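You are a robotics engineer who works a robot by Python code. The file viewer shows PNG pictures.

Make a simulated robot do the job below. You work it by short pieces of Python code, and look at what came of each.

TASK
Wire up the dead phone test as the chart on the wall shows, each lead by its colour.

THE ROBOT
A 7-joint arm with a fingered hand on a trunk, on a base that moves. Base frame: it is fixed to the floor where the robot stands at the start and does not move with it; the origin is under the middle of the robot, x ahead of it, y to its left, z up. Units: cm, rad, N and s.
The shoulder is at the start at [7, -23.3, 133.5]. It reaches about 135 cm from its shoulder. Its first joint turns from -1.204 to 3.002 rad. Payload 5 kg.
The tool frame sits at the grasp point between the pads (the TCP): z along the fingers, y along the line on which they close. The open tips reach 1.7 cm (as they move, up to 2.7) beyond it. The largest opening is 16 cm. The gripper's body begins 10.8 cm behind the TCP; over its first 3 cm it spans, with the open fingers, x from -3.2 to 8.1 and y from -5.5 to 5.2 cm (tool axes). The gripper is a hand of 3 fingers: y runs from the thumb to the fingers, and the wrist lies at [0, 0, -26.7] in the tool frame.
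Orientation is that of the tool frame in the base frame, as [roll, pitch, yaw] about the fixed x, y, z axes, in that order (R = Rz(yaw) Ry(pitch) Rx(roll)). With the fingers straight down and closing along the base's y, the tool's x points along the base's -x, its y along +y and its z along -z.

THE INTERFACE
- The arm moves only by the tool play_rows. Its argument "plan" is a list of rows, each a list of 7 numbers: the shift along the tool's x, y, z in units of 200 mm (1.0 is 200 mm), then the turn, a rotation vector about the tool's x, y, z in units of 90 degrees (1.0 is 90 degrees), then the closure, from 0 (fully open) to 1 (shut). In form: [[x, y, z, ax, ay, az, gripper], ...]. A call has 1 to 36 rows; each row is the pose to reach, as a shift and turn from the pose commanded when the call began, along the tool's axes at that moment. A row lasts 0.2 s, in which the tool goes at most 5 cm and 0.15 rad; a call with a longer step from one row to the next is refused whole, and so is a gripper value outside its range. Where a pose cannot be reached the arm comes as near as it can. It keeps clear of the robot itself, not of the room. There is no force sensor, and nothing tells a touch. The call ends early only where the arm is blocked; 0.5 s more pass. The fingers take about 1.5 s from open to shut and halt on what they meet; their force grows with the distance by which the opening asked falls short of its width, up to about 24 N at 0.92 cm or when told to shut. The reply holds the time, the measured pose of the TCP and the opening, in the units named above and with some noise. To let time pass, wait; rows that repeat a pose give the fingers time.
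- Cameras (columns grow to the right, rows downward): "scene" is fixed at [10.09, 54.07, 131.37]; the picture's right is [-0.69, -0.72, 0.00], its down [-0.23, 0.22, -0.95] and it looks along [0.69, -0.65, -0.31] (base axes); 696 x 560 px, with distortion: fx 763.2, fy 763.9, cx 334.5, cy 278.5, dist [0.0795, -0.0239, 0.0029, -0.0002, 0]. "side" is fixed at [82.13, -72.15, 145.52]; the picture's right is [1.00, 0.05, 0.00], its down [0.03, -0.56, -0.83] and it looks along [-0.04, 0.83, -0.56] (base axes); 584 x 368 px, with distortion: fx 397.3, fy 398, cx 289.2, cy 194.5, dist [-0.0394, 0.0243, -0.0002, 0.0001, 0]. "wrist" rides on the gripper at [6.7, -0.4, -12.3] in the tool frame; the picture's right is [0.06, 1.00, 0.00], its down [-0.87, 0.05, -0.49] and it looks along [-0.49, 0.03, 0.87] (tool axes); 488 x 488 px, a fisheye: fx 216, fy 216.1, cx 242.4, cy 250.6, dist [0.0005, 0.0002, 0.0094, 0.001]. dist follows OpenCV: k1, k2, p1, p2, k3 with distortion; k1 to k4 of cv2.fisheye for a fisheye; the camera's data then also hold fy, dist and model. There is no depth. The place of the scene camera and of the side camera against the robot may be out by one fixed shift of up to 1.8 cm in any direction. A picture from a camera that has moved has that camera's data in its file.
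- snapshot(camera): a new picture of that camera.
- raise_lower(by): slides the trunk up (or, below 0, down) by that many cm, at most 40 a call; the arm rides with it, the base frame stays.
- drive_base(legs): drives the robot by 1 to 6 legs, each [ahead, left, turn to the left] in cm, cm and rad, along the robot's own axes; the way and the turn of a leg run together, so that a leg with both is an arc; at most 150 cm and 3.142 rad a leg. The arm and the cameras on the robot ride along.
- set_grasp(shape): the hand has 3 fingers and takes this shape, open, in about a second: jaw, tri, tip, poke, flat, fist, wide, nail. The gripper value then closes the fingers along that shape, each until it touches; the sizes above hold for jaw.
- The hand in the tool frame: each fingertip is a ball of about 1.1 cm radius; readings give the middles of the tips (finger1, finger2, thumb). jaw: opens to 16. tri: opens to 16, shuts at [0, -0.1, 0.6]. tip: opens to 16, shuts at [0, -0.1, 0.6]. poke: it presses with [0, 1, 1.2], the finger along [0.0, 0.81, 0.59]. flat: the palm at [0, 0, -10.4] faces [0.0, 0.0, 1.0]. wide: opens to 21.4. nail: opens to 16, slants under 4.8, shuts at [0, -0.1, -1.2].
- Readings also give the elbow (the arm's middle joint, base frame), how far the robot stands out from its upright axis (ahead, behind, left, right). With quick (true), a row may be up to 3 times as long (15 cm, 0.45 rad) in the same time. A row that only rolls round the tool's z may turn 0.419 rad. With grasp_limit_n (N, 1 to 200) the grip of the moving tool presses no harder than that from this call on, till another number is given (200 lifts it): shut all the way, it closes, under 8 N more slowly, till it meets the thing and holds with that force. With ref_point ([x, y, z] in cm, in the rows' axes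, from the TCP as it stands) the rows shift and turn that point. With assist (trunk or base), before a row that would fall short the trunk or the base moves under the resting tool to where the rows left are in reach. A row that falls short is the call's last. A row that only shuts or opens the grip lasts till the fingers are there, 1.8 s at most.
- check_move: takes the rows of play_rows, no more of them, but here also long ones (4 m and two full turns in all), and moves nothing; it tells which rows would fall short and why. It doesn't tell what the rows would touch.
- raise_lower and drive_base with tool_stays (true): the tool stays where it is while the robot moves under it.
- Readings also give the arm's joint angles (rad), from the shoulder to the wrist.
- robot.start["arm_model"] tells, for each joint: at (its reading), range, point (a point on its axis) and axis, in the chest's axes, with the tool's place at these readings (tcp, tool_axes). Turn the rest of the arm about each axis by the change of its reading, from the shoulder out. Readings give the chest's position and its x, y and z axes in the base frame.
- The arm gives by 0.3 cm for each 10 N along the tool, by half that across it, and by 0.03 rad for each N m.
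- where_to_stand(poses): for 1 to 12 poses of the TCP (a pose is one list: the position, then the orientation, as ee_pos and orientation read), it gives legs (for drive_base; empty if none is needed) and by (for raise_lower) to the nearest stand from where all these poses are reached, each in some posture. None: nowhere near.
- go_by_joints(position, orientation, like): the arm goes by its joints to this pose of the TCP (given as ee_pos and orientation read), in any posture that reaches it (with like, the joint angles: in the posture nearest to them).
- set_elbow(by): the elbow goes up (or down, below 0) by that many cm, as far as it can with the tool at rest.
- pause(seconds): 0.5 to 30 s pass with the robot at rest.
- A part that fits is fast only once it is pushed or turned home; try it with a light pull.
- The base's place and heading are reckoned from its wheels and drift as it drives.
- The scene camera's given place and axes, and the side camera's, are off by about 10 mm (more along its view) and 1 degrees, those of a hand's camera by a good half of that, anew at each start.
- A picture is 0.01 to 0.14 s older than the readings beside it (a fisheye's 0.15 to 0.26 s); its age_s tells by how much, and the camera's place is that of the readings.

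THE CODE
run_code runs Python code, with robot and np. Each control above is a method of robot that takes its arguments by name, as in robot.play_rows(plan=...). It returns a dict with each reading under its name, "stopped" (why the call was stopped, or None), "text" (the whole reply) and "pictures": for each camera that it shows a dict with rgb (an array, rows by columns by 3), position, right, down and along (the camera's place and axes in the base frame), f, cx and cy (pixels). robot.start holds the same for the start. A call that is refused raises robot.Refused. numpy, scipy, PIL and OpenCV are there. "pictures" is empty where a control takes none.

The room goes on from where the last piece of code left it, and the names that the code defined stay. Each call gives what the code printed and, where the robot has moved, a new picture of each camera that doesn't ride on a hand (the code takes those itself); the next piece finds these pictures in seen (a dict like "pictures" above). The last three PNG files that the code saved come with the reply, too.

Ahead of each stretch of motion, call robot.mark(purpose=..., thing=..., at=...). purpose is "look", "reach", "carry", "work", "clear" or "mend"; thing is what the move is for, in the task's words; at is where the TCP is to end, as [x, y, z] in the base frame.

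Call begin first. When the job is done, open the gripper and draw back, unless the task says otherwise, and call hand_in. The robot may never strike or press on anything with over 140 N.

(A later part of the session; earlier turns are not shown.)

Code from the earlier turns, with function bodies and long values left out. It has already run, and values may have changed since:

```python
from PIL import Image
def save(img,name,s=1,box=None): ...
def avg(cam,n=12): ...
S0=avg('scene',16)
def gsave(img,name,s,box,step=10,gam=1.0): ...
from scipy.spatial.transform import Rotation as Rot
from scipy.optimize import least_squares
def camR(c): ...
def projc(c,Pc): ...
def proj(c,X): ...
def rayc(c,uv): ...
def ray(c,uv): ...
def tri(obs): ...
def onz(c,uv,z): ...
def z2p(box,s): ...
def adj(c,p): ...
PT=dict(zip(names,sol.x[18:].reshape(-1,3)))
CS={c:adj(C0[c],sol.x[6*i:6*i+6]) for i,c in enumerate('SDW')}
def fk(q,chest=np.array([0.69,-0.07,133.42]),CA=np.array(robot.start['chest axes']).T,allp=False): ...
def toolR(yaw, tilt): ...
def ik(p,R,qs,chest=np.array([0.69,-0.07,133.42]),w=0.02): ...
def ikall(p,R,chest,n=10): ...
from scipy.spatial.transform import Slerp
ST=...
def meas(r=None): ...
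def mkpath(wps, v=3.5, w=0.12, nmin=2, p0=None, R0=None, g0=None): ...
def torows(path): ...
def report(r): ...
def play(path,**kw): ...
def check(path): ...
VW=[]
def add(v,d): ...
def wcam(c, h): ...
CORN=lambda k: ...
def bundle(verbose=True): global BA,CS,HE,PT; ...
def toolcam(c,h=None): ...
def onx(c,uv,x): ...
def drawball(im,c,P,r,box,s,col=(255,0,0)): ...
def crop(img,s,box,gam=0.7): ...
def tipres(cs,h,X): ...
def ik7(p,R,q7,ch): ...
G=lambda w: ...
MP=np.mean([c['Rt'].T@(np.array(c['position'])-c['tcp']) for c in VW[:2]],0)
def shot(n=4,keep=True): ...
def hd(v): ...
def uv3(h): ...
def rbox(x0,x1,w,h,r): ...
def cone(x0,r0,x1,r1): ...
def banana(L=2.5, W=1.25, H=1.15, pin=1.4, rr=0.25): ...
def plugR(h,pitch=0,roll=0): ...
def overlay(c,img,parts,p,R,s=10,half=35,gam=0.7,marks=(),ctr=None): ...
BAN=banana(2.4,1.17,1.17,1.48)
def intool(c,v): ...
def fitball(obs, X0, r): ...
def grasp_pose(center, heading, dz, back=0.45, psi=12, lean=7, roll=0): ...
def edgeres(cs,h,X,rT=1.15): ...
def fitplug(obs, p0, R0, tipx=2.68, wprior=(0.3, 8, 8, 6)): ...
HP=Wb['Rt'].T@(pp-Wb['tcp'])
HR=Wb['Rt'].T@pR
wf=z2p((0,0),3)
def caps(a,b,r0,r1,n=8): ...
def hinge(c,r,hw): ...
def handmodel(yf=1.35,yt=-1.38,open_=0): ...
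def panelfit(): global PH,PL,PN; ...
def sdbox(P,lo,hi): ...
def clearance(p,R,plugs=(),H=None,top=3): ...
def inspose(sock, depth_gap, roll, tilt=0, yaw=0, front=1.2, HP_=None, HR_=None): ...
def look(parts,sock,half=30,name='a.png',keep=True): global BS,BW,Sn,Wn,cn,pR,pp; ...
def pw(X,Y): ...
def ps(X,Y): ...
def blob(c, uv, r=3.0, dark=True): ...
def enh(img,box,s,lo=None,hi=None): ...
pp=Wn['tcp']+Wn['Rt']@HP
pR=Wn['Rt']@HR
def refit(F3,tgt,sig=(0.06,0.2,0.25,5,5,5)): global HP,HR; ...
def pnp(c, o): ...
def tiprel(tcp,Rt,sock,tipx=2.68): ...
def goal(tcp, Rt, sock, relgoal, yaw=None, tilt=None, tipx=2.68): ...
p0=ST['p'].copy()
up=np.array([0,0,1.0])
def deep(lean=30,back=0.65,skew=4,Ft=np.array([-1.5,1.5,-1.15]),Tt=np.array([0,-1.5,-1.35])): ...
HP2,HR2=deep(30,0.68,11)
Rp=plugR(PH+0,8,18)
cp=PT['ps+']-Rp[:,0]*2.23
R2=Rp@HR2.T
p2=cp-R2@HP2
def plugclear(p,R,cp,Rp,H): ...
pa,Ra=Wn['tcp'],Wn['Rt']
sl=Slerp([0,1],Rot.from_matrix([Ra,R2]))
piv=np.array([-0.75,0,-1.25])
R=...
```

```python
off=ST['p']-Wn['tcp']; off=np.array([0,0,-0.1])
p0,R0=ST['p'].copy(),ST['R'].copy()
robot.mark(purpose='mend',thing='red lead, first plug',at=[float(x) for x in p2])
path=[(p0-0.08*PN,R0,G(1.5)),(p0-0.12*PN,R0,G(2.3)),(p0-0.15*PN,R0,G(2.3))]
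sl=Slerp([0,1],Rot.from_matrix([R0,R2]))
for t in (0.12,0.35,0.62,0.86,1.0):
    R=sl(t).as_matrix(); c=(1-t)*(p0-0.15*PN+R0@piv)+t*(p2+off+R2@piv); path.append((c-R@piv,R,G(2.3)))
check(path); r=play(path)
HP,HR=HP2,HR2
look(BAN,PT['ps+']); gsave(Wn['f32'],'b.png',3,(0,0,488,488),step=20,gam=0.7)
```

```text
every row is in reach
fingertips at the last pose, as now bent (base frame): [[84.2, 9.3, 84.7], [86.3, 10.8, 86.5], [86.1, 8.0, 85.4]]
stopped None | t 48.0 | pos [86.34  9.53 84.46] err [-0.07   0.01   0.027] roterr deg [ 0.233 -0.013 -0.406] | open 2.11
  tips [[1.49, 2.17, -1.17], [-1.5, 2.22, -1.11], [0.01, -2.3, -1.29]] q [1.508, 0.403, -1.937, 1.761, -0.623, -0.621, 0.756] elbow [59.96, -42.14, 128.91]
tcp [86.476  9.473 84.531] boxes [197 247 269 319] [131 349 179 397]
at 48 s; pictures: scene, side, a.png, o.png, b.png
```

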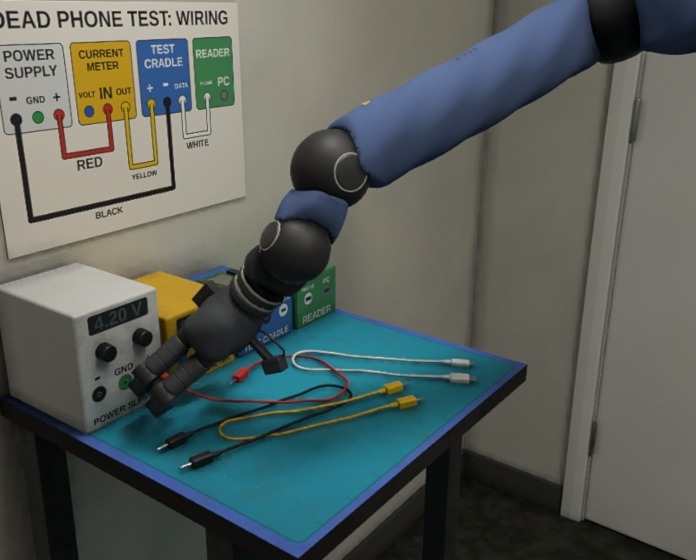

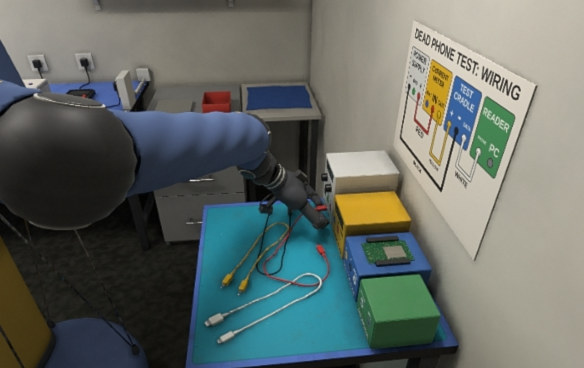

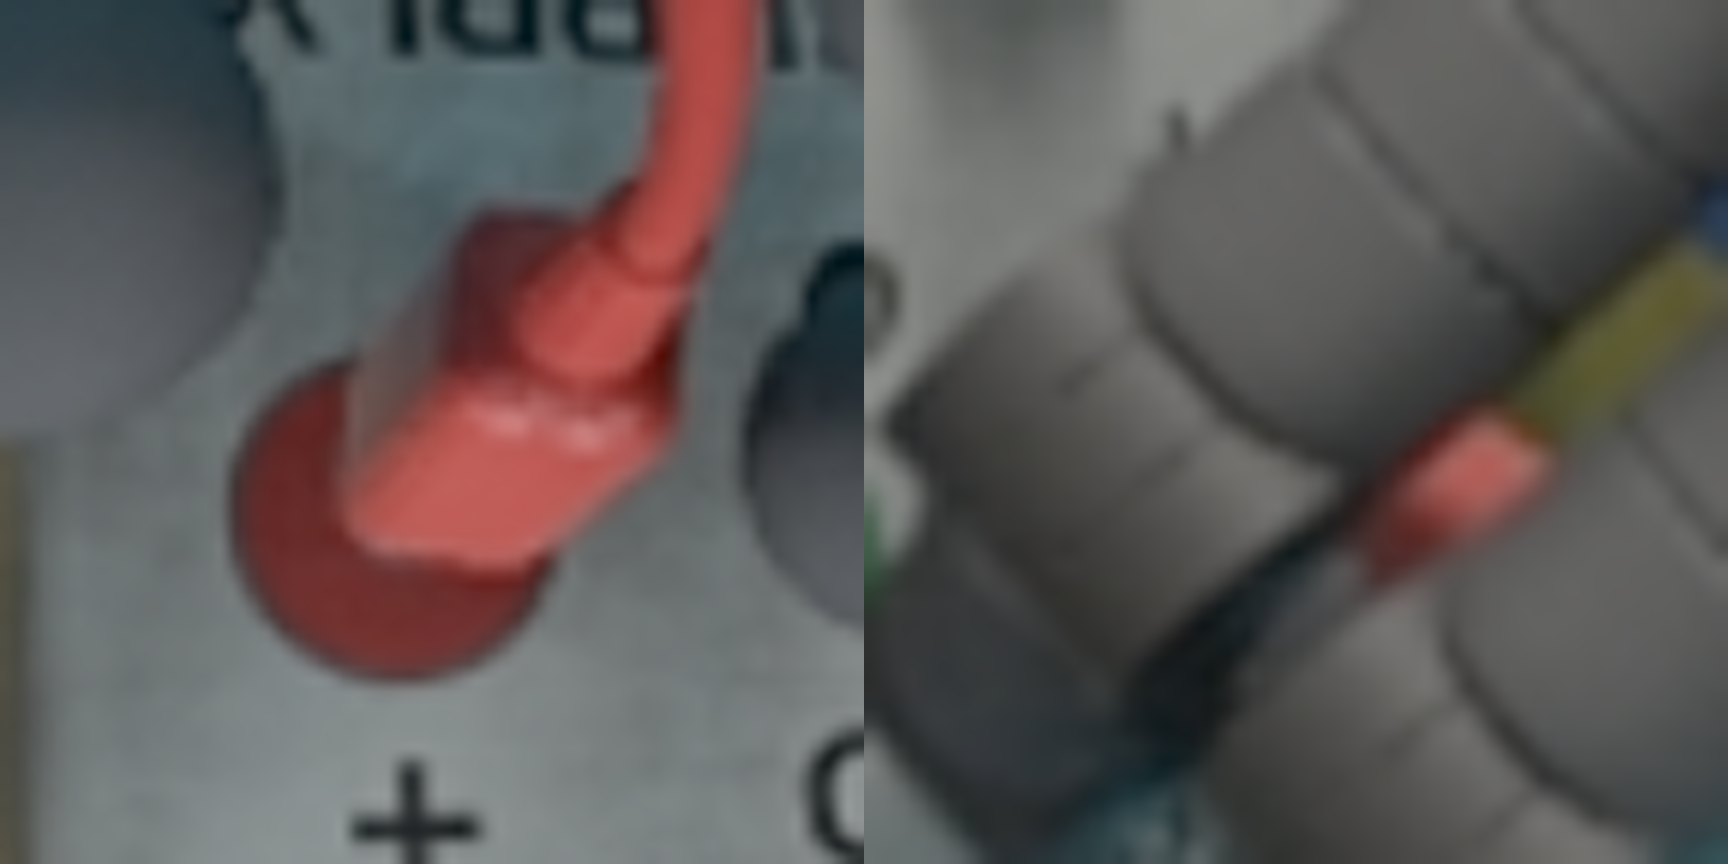

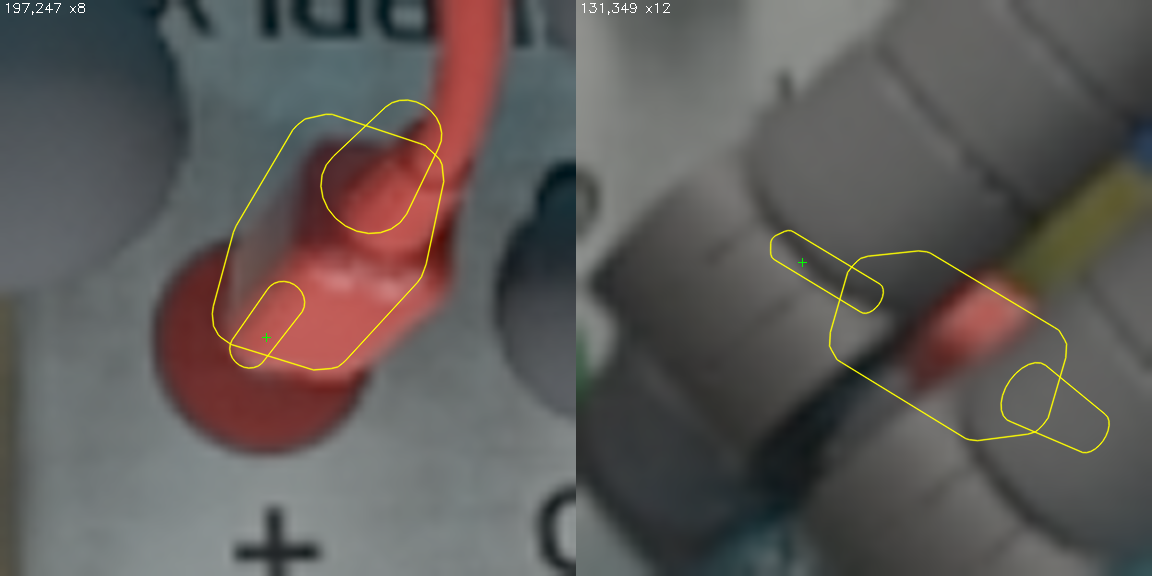

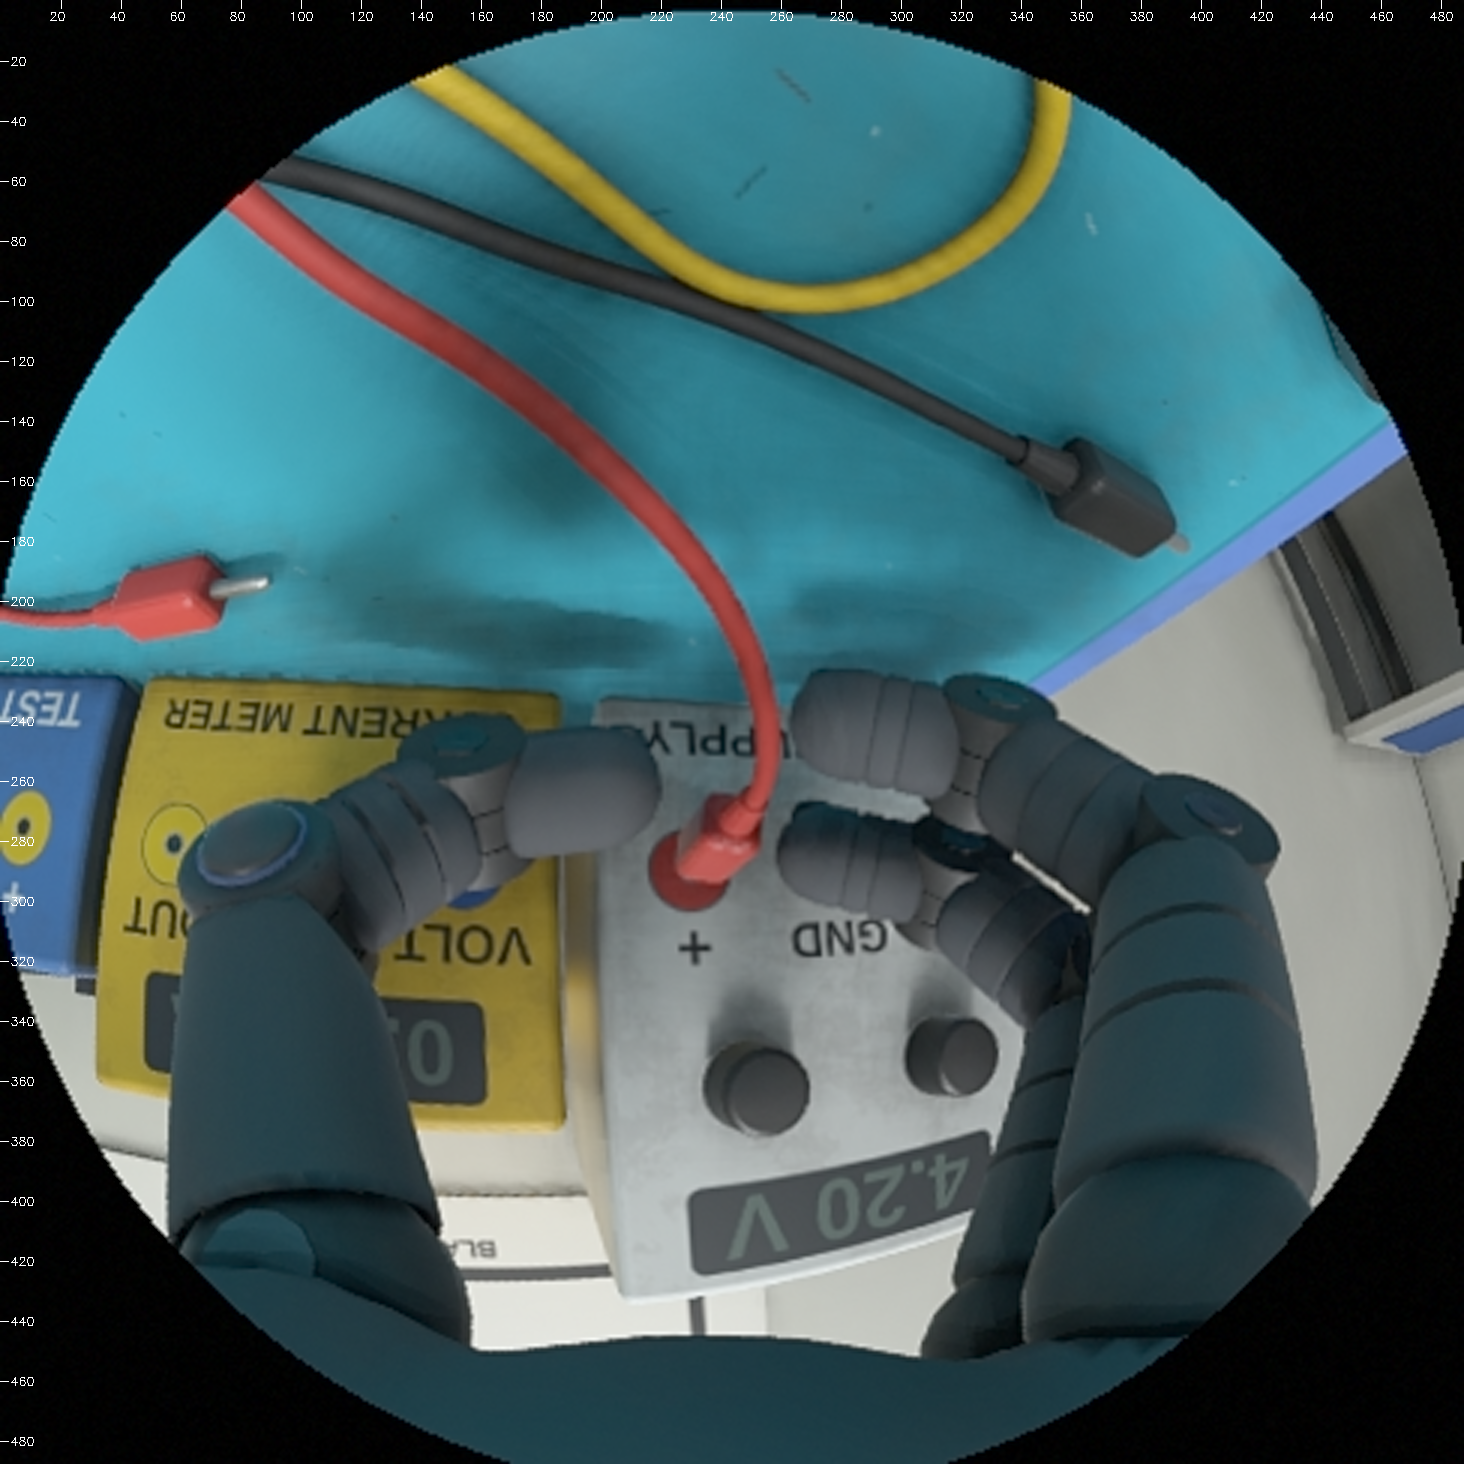

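```python
ic=len(VW)-1
o={'cmO':blob(Wn,wf(174,843),2.8),'cr+':blob(Wn,wf(24,825),2.4),'knR':wf(769,1091),'knL':wf(966,1056),'ps+':pw(398,520)}; add(ic,o)
bundle(False); print(BA.cost,HE*[1,1,1,57.3,57.3,57.3]); panelfit(); print(PT['ps+'],PH,PT['psBFL'],PT['r2'])
cn=CS[ic]; print(BA.x[18+6*6:18+6*7]*[1,1,1,57.3,57.3,57.3])
def hang(c,sock,obs,roll0=18,d0=0.45,tipx=2.68):
    def pose(v): 
        Rp=plugR(PH+v[1],v[2],v[3]); return np.array(sock)-Rp[:,0]*(tipx-v[0]),Rp
    def res(v):
        p,R=pose(v); return np.r_[np.concatenate([(proj(cc,p+R@np.array(x))[0]-uv)/0.4 for cc,x,uv in obs]),(v[0]-d0)/0.3,(v[3]-roll0)/15]
    s=least_squares(res,[d0,0,0,roll0]); print('depth,yaw,tilt,roll',s.x,s.fun.round(1)); return pose(s.x)
cp,Rp=hang(cn,PT['ps+'],[(cn,[-1.2,0,0],pw(580,325)),(cn,[-2.2,0,0],pw(662,238)),(cn,[1.1,0,0.55],pw(450,563)),(cn,[-1.15,0,0.53],pw(558,425)),(cn,[-1.15,-0.5,-0.5],pw(475,218))])
Dn=avg('side',8)
Image.fromarray(np.hstack([overlay(cn,Wn['f32'],BAN,cp,Rp,12,30),overlay(CS['D'],Dn['f32'],BAN,cp,Rp,24,15,gam=0.6)])).save('a.png')
tcp=cn['position']-Wn['Rt']@(MP+HE[:3]); print(tcp,Wn['tcp'],[Rp.T@(tcp+Wn['Rt']@t-cp) for t in Wn['tips']])
```

```text
90.12171171060092 [-0.045  0.108  0.955  0.122 -0.335  0.343]
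[89.063  9.727 86.411] 8.707540116483285 [87.915 19.18  81.959] [81.095 -2.881 82.495]
[ 0.013 -0.005 -0.018 -0.013  0.025  0.009]
depth,yaw,tilt,roll [ 0.597 -1.61   6.722  7.655] [-0.2 -0.8 -2.2  0.6 -1.8 -0.   3.   1.2  0.7 -1.4  0.5 -0.7]
[86.489  9.469 84.514] [86.476  9.473 84.531] [array([-3.095,  1.451, -1.382]), array([-0.636,  2.173,  0.16 ]), array([-0.777, -2.55 , -0.487])]
at 48 s; pictures: a.png
```

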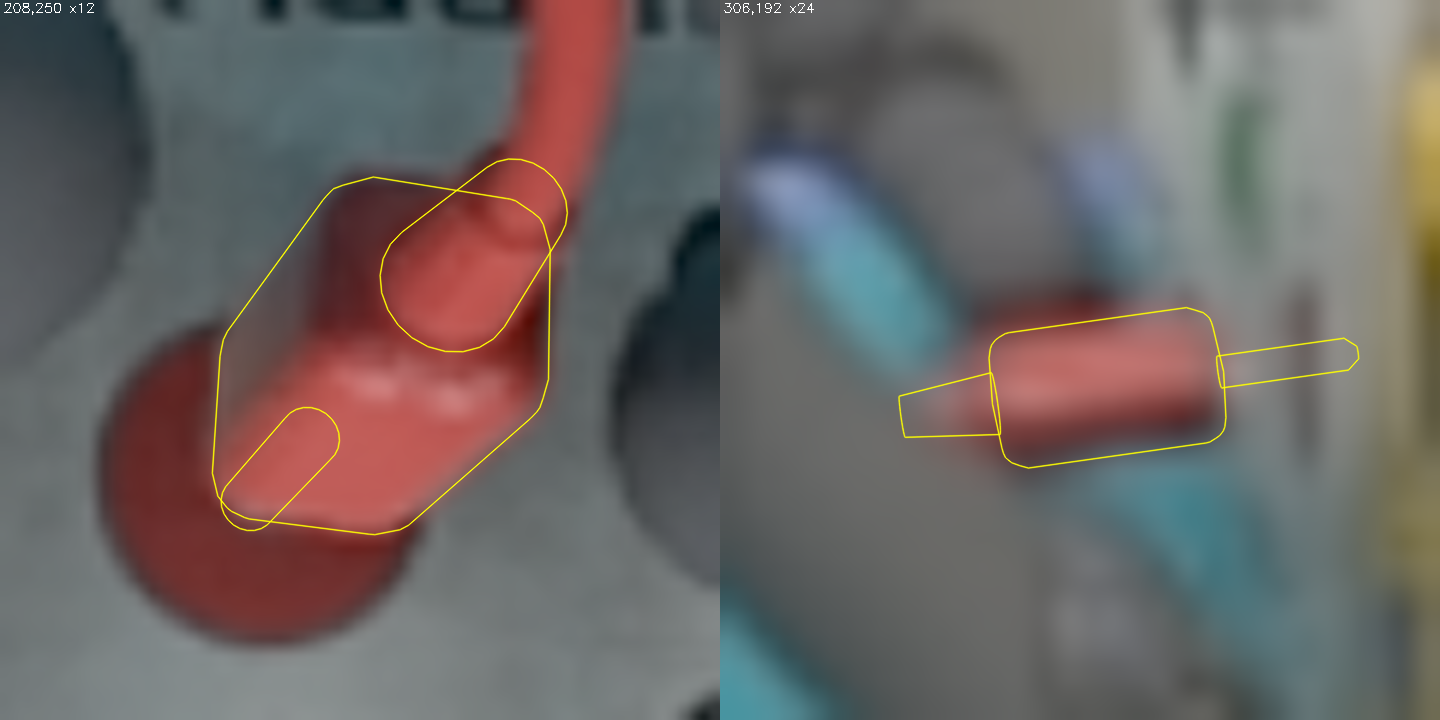

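```python
tcp=cn['position']-Wn['Rt']@(MP+HE[:3]); Rt=Wn['Rt']
def cmd(p,R,tcp,Rt):
    # commanded pose that should give the actual pose (p,R), from the present offset
    return ST['p']+(p-tcp),R@Rt.T@ST['R']
def hold(sock,depth,yaw,tilt,roll,tipx=2.68):
    Rp=plugR(PH+yaw,tilt,roll); c=np.array(sock)-Rp[:,0]*(tipx-depth); R=Rp@HR.T; return c-R@HP,R
sk=PT['ps+']
A=cmd(*hold(sk,0.57,-1.3,5.5,10),tcp,Rt); p0,R0=ST['p'].copy(),ST['R'].copy()
print(clearance(*hold(sk,1.48,0,0,10)))
Rm=Slerp([0,1],Rot.from_matrix([R0,A[1]]))(0.55).as_matrix()
path=[((p0+A[0])/2,Rm,G(2.0)),(A[0],A[1],G(1.6))]+[(A[0],A[1],G(w)) for w in (1.2,0.8,0.4,0,0,0)]
path+=[cmd(*hold(sk,d,y,t,10),tcp,Rt)+(1.0,) for d,y,t in [(0.62,-0.8,3.5),(0.75,-0.3,1.5),(0.95,0,0.5),(1.15,0,0),(1.35,0,0),(1.5,0,0),(1.6,0,0)]]
robot.mark(purpose='work',thing='red lead, first plug, home in the supply +',at=[float(x) for x in path[-1][0]])
r=play(path,grasp_limit_n=20)
look(BAN,sk); Dn=avg('side',8); Image.fromarray(overlay(CS['D'],Dn['f32'],BAN,pp,pR,24,15,gam=0.6,marks=[sk])).save('b.png')
```

```text
[(0.22, 'Tmid', 'cm'), (0.42, 'Fdist', 'ps'), (0.69, 'Tdist', 'cm')]
stopped None | t 52.0 | pos [86.61  9.53 84.84] err [-0.639  0.031 -0.032] roterr deg [ 0.264 -0.469  0.425] | open 0.11
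  tips [[1.5, 0.45, -1.47], [-1.47, 1.56, -1.11], [-0.01, -0.94, -1.58]] q [1.55, 0.307, -1.909, 1.667, -0.89, -0.496, 0.853] elbow [61.7, -36.8, 131.58]
tcp [86.745  9.423 84.842] boxes [196 246 268 318] [129 348 177 396]
at 52 s; pictures: scene, side, a.png, o.png, b.png
```

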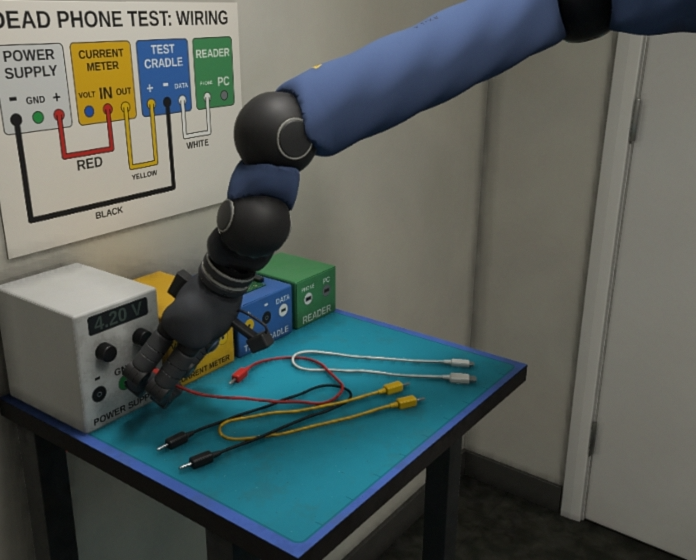

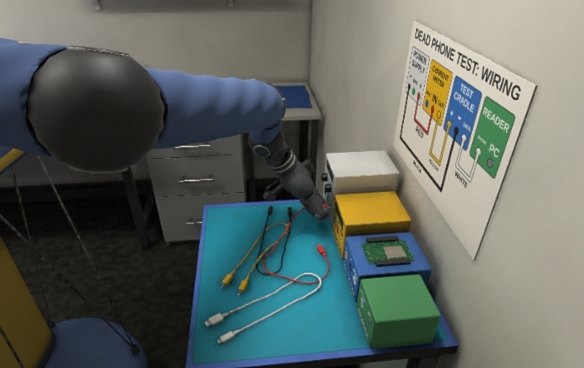

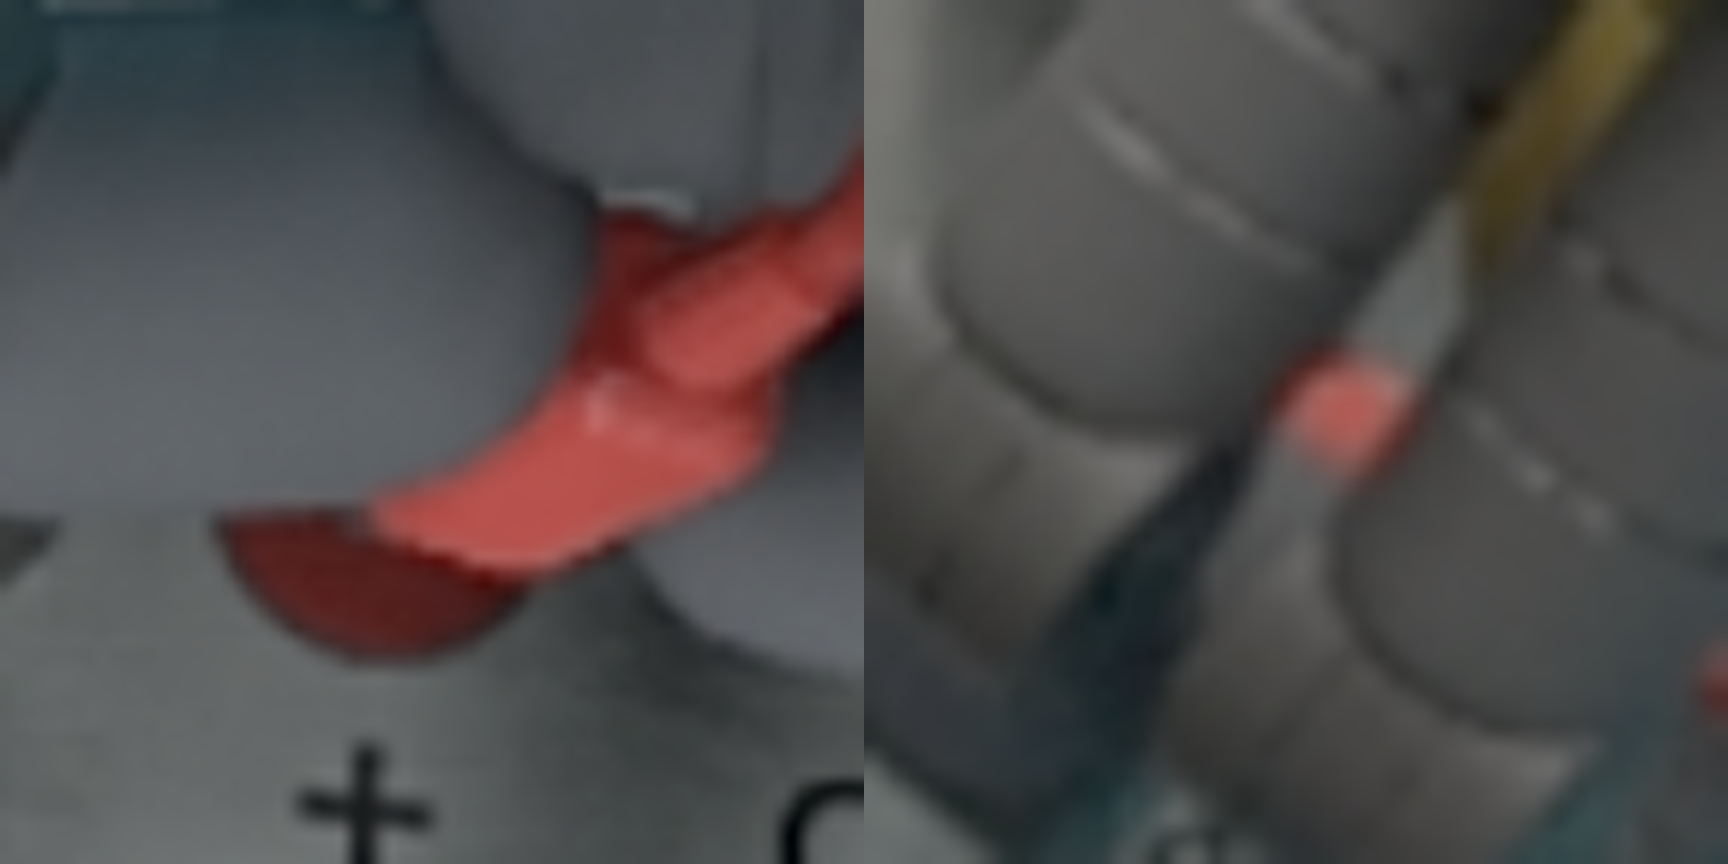

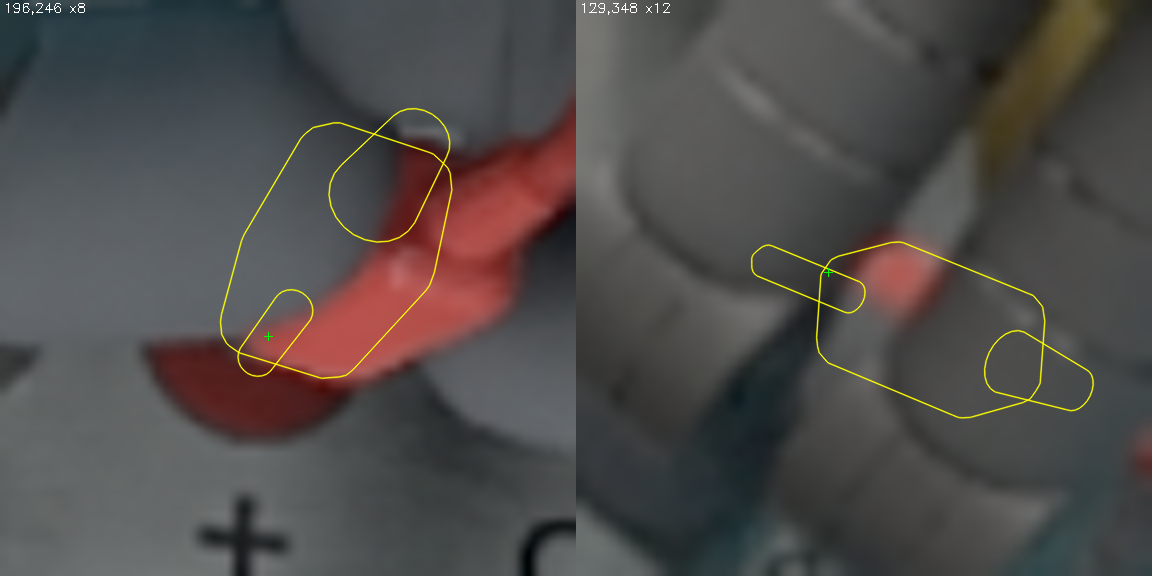

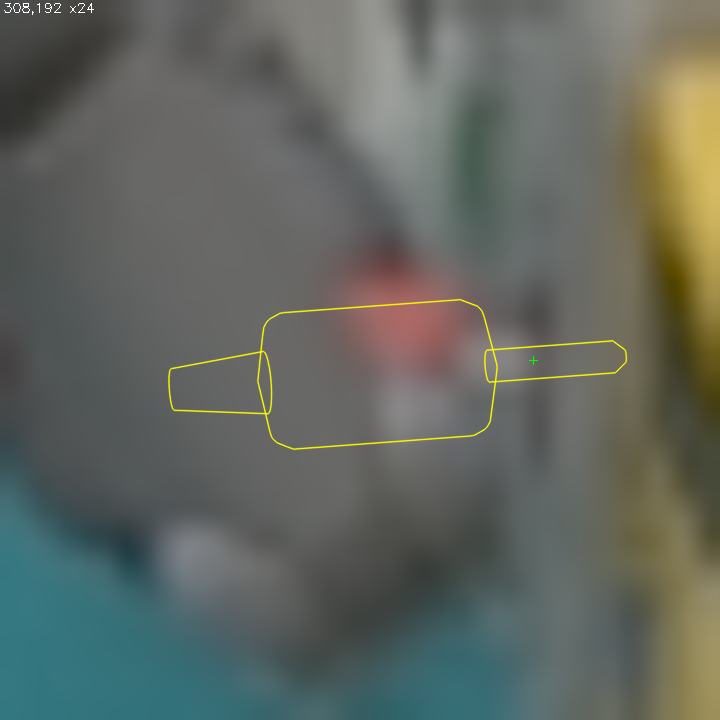

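```python
Wq=Wn
def camfix(c,o):
    c0=wcam(c,HE)
    def res(v):
        q=adj(c0,v); return np.r_[np.concatenate([(proj(q,PT[k])[0]-uv)/0.3 for k,uv in o.items()]),v[:3]/0.08,v[3:]/0.002]
    s=least_squares(res,np.zeros(6)); q=adj(c0,s.x); R=Rot.from_rotvec(s.x[3:]).as_matrix(); Rt=R@c['Rt']; tcp=q['position']+R@(c['tcp']-c0['position'])
    print('shift',tcp-c['tcp'],'res',s.fun[:-6].round(1)); return q,tcp,Rt
gsave(Wn['f32'],'b.png',3,(0,180,488,420),step=20,gam=0.7)
cn=wcam(Wn,HE)
o={k:blob(Wn,proj(cn,PT[k])[0],2.6) for k in ['cmO','cr+']}; print(o,[proj(cn,PT[k])[0] for k in o])
cn,tcp,Rt=camfix(Wn,o)
cp,Rp=hang(cn,sk,[(cn,[-1.2,0,0],pw(712,328)),(cn,[-2.2,0,0],pw(815,262)),(cn,[1.1,0,0.55],pw(450,548)),(cn,[-1.15,0,0.53],pw(670,430)),(cn,[-1.1,0.5,0.5],pw(762,452))],roll0=12,d0=0.7)
Image.fromarray(np.hstack([overlay(cn,Wn['f32'],BAN,cp,Rp,12,30),overlay(CS['D'],Dn['f32'],BAN,cp,Rp,24,15,gam=0.6)])).save('a.png')
print([Rp.T@(tcp+Rt@t-cp) for t in Wn['tips']])
print(np.abs(seen['scene']['rgb'].astype(float)-S0['f32'])[270:430,0:110].mean())
```

```text
{'cmO': array([ 58.262, 253.822]), 'cr+': array([ 11.775, 241.837])} [array([ 58.807, 253.888]), array([ 11.914, 241.685])]
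shift [-0.014  0.039 -0.002] res [ 0.5  0.3 -0.5 -0.3]
depth,yaw,tilt,roll [  0.573 -11.439  -1.399   9.285] [-2.5 -0.7  1.2 -2.1  0.6  0.8  0.9  0.3 -0.1  3.  -0.4 -0.2]
[array([-2.222, -1.037, -1.048]), array([-0.283,  1.334, -0.151]), array([-0.532, -1.586, -0.015])]
2.8865530303030305
at 52 s; pictures: b.png, a.png
```

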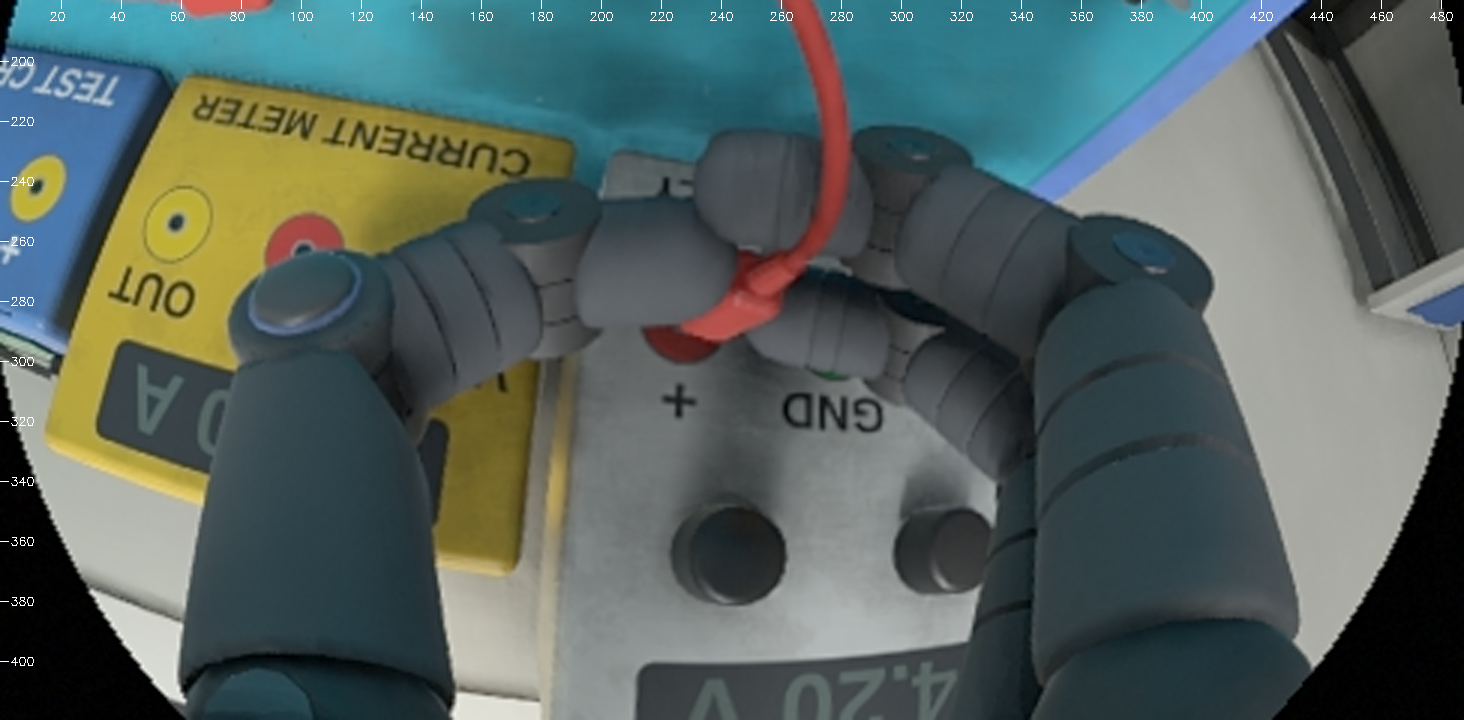

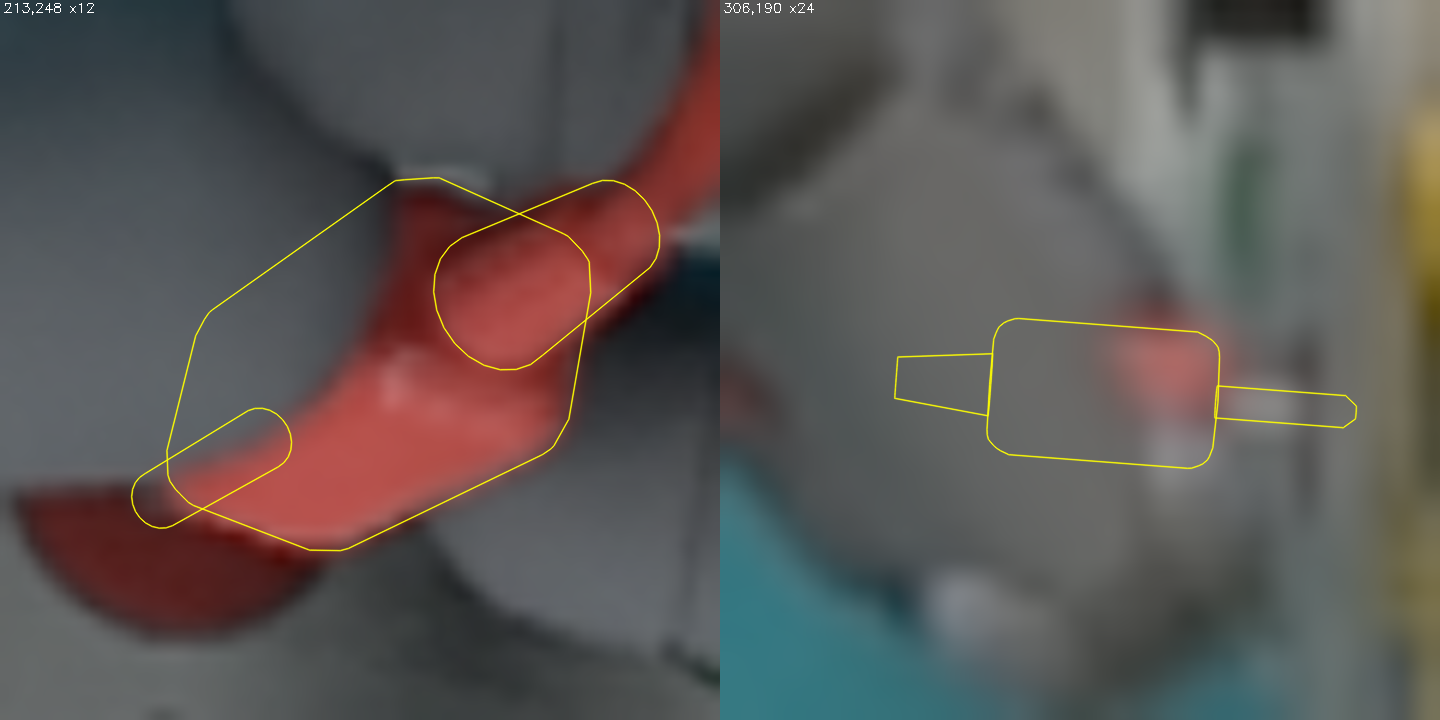

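```python
OFFp=np.array([-0.03,0.0,0.05])   # actual minus commanded, unloaded
def cmd0(p,R): return p-OFFp,R
A=cmd0(*hold(sk,0.55,2.0,0.5,10)); p0,R0=ST['p'].copy(),ST['R'].copy(); print(A[0]-p0)
robot.mark(purpose='mend',thing='red lead, first plug',at=[float(x) for x in A[0]])
path=[(p0-0.35*PN,R0,1.0),(p0-0.6*PN,R0,G(0.8)),(p0-0.65*PN,R0,G(1.5)),(p0-0.7*PN,R0,G(1.6)),(A[0],A[1],G(1.6))]+[(A[0],A[1],G(w)) for w in (1.3,0.9,0.5,0.1,0,0)]
r=play(path,grasp_limit_n=16)
look(BAN,sk)
```

```text
[-0.9   -0.304  0.006]
stopped None | t 55.9 | pos [86.2   9.17 85.01] err [-0.149 -0.025  0.131] roterr deg [ 0.048  0.041 -0.083] | open 0.47
  tips [[1.54, 1.14, -1.34], [-1.51, 1.24, -1.21], [-0.06, -1.39, -1.35]] q [1.552, 0.323, -1.909, 1.686, -0.88, -0.497, 0.831] elbow [61.25, -37.95, 131.38]
tcp [86.403  9.124 85.026] boxes [197 246 269 318] [131 347 179 395]
at 56 s; pictures: scene, side, a.png, o.png
```

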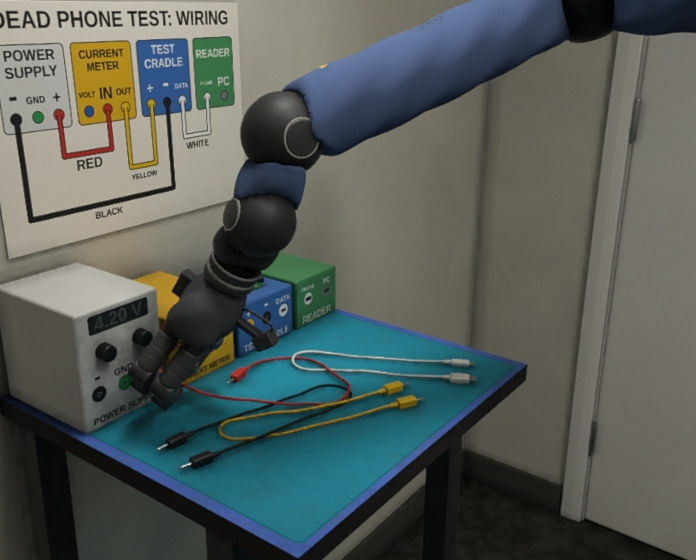

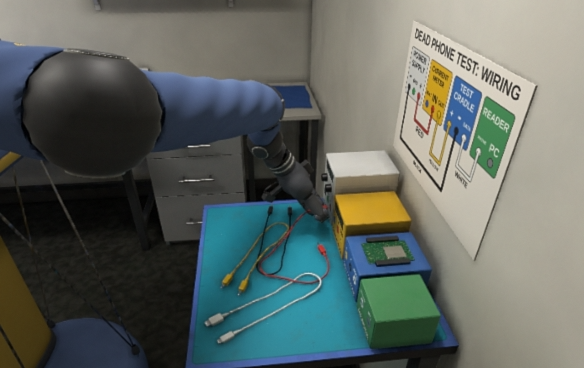

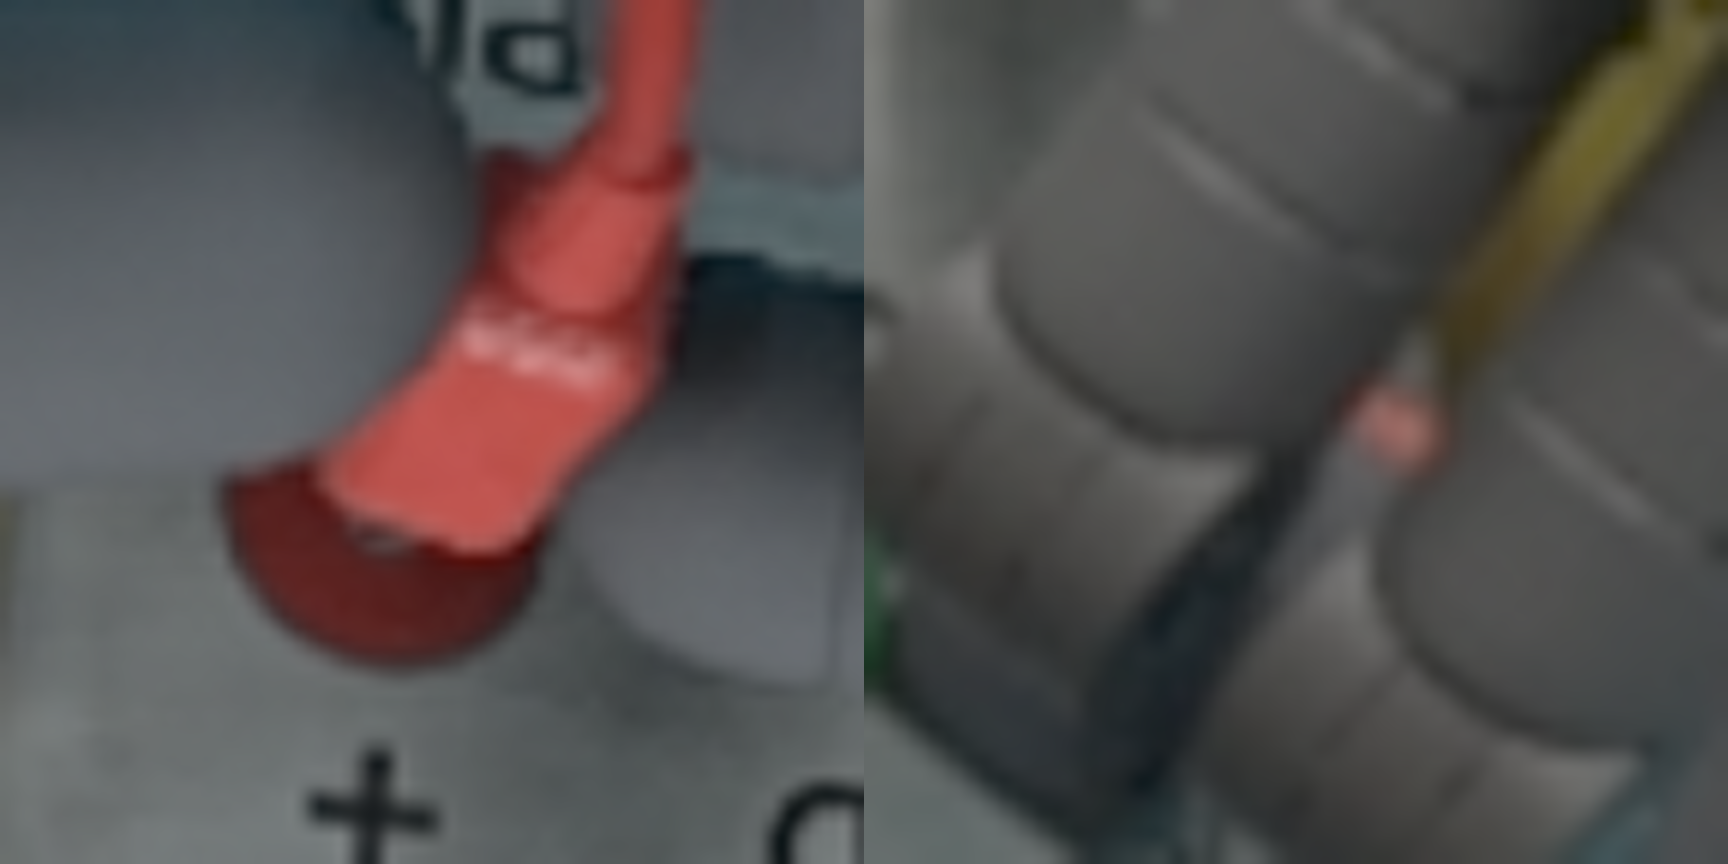

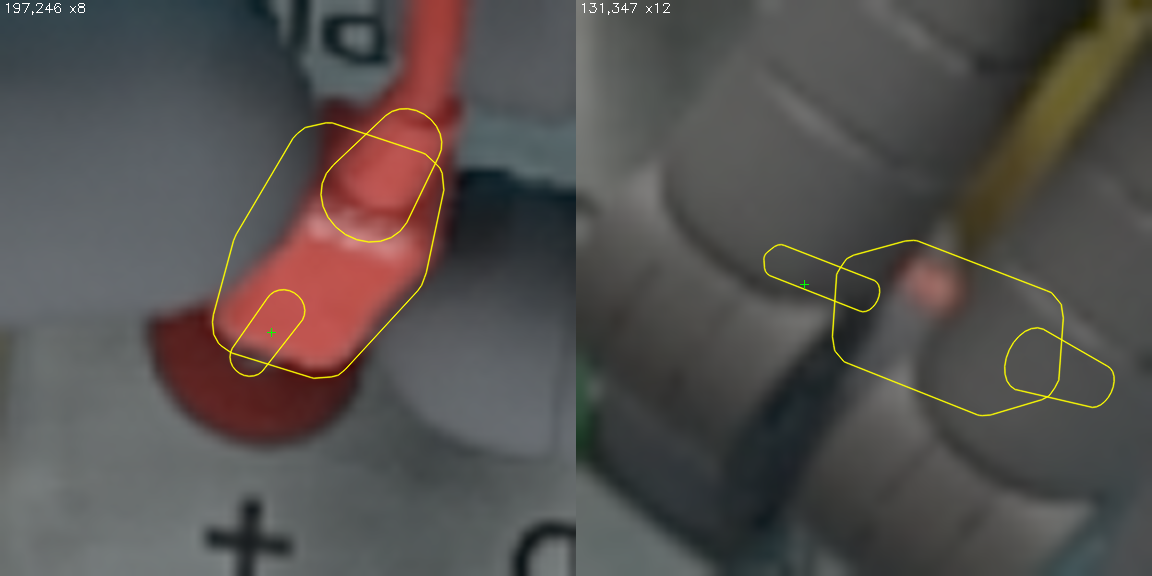

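```python
cn=wcam(Wn,HE)
o={k:blob(Wn,proj(cn,PT[k])[0],2.6) for k in ['cmO','cr+']}; o['ps+']=pw(384,508)
cn,tcp,Rt=camfix(Wn,o)
cp,Rp=hang(cn,sk,[(cn,[-1.2,0,0],pw(574,250)),(cn,[-2.2,0,0],pw(643,140)),(cn,[1.1,0,0.55],pw(418,532)),(cn,[-1.15,0,0.53],pw(548,352)),(cn,[-1.1,0.5,0.5],pw(648,378))],roll0=12,d0=0.5)
Dn=avg('side',8)
Image.fromarray(np.hstack([overlay(cn,Wn['f32'],BAN,cp,Rp,12,30),overlay(CS['D'],Dn['f32'],BAN,cp,Rp,24,15,gam=0.6)])).save('a.png')
print([Rp.T@(tcp+Rt@t-cp) for t in Wn['tips']])
```

```text
shift [-0.089  0.096 -0.057] res [-0.3  0.1  0.3 -0.5  0.4  0.1]
depth,yaw,tilt,roll [ 0.58  -0.263  4.721  8.051] [-0.7 -0.4  0.2  0.9 -0.3 -0.4  0.5 -0.6 -0.1 -0.1  0.3 -0.3]
[array([-3.015,  0.353, -0.747]), array([-0.362,  1.361,  0.382]), array([-0.953, -1.583,  0.232])]
at 56 s; pictures: a.png
```

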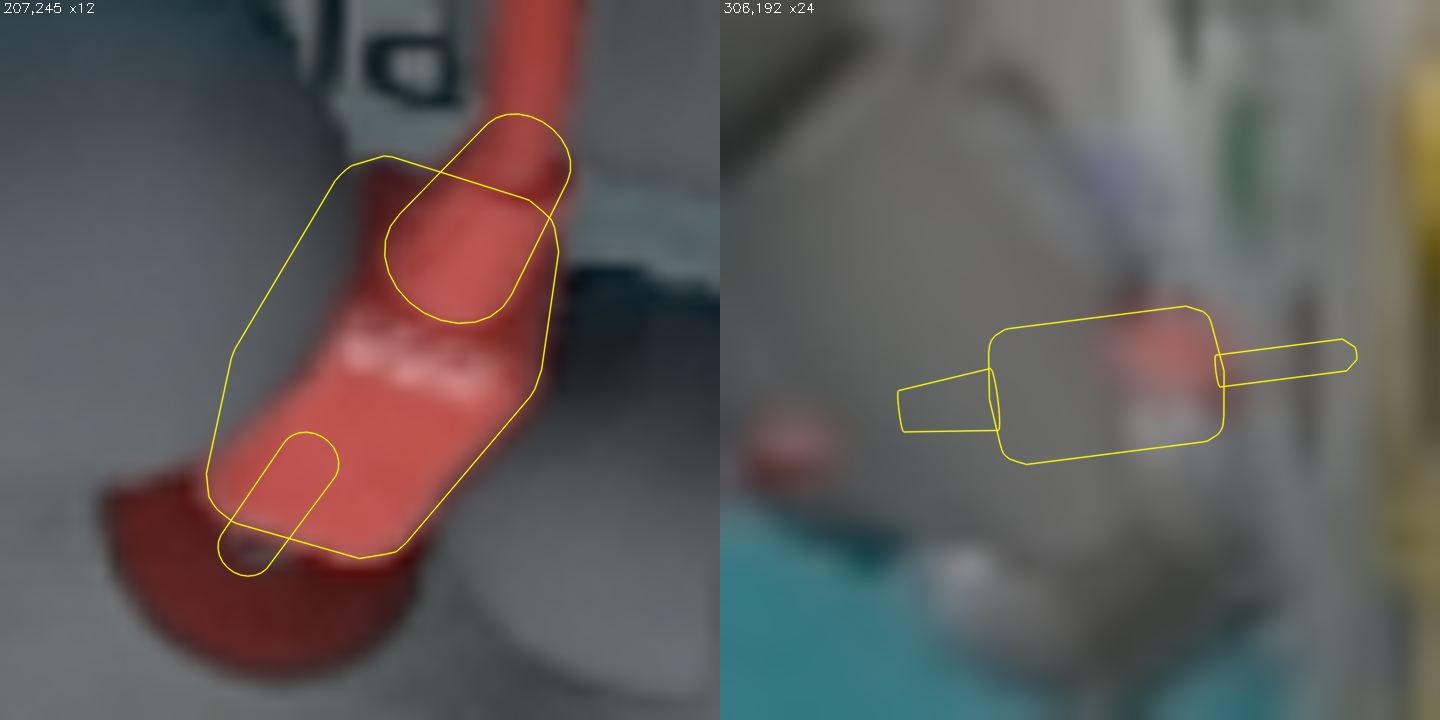

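```python
HP=Rt.T@(cp-tcp); HR=Rt.T@Rp
path=[cmd(*hold(sk,d,y,t,8),tcp,Rt)+(1.0,) for d,y,t in [(0.58,0.3,2.2),(0.62,0.8,0.3),(0.78,1.5,0),(0.94,2.0,0),(1.1,2.3,0)]]
robot.mark(purpose='work',thing='red lead, first plug, home in the supply +',at=[float(x) for x in path[-1][0]+0.4*PN])
r=play(path)
look(BAN,sk)
```

```text
stopped None | t 57.2 | pos [86.53  9.16 85.21] err [-0.248  0.01   0.096] roterr deg [ 0.201 -0.23   0.059] | open 0.4
  tips [[1.44, 0.98, -1.35], [-1.51, 1.24, -1.21], [0.02, -1.15, -1.53]] q [1.567, 0.316, -1.902, 1.639, -0.902, -0.37, 0.78] elbow [61.69, -37.3, 132.26]
tcp [86.724  9.062 85.26 ] boxes [198 244 270 316] [130 347 178 395]
at 57 s; pictures: scene, side, a.png, o.png
```

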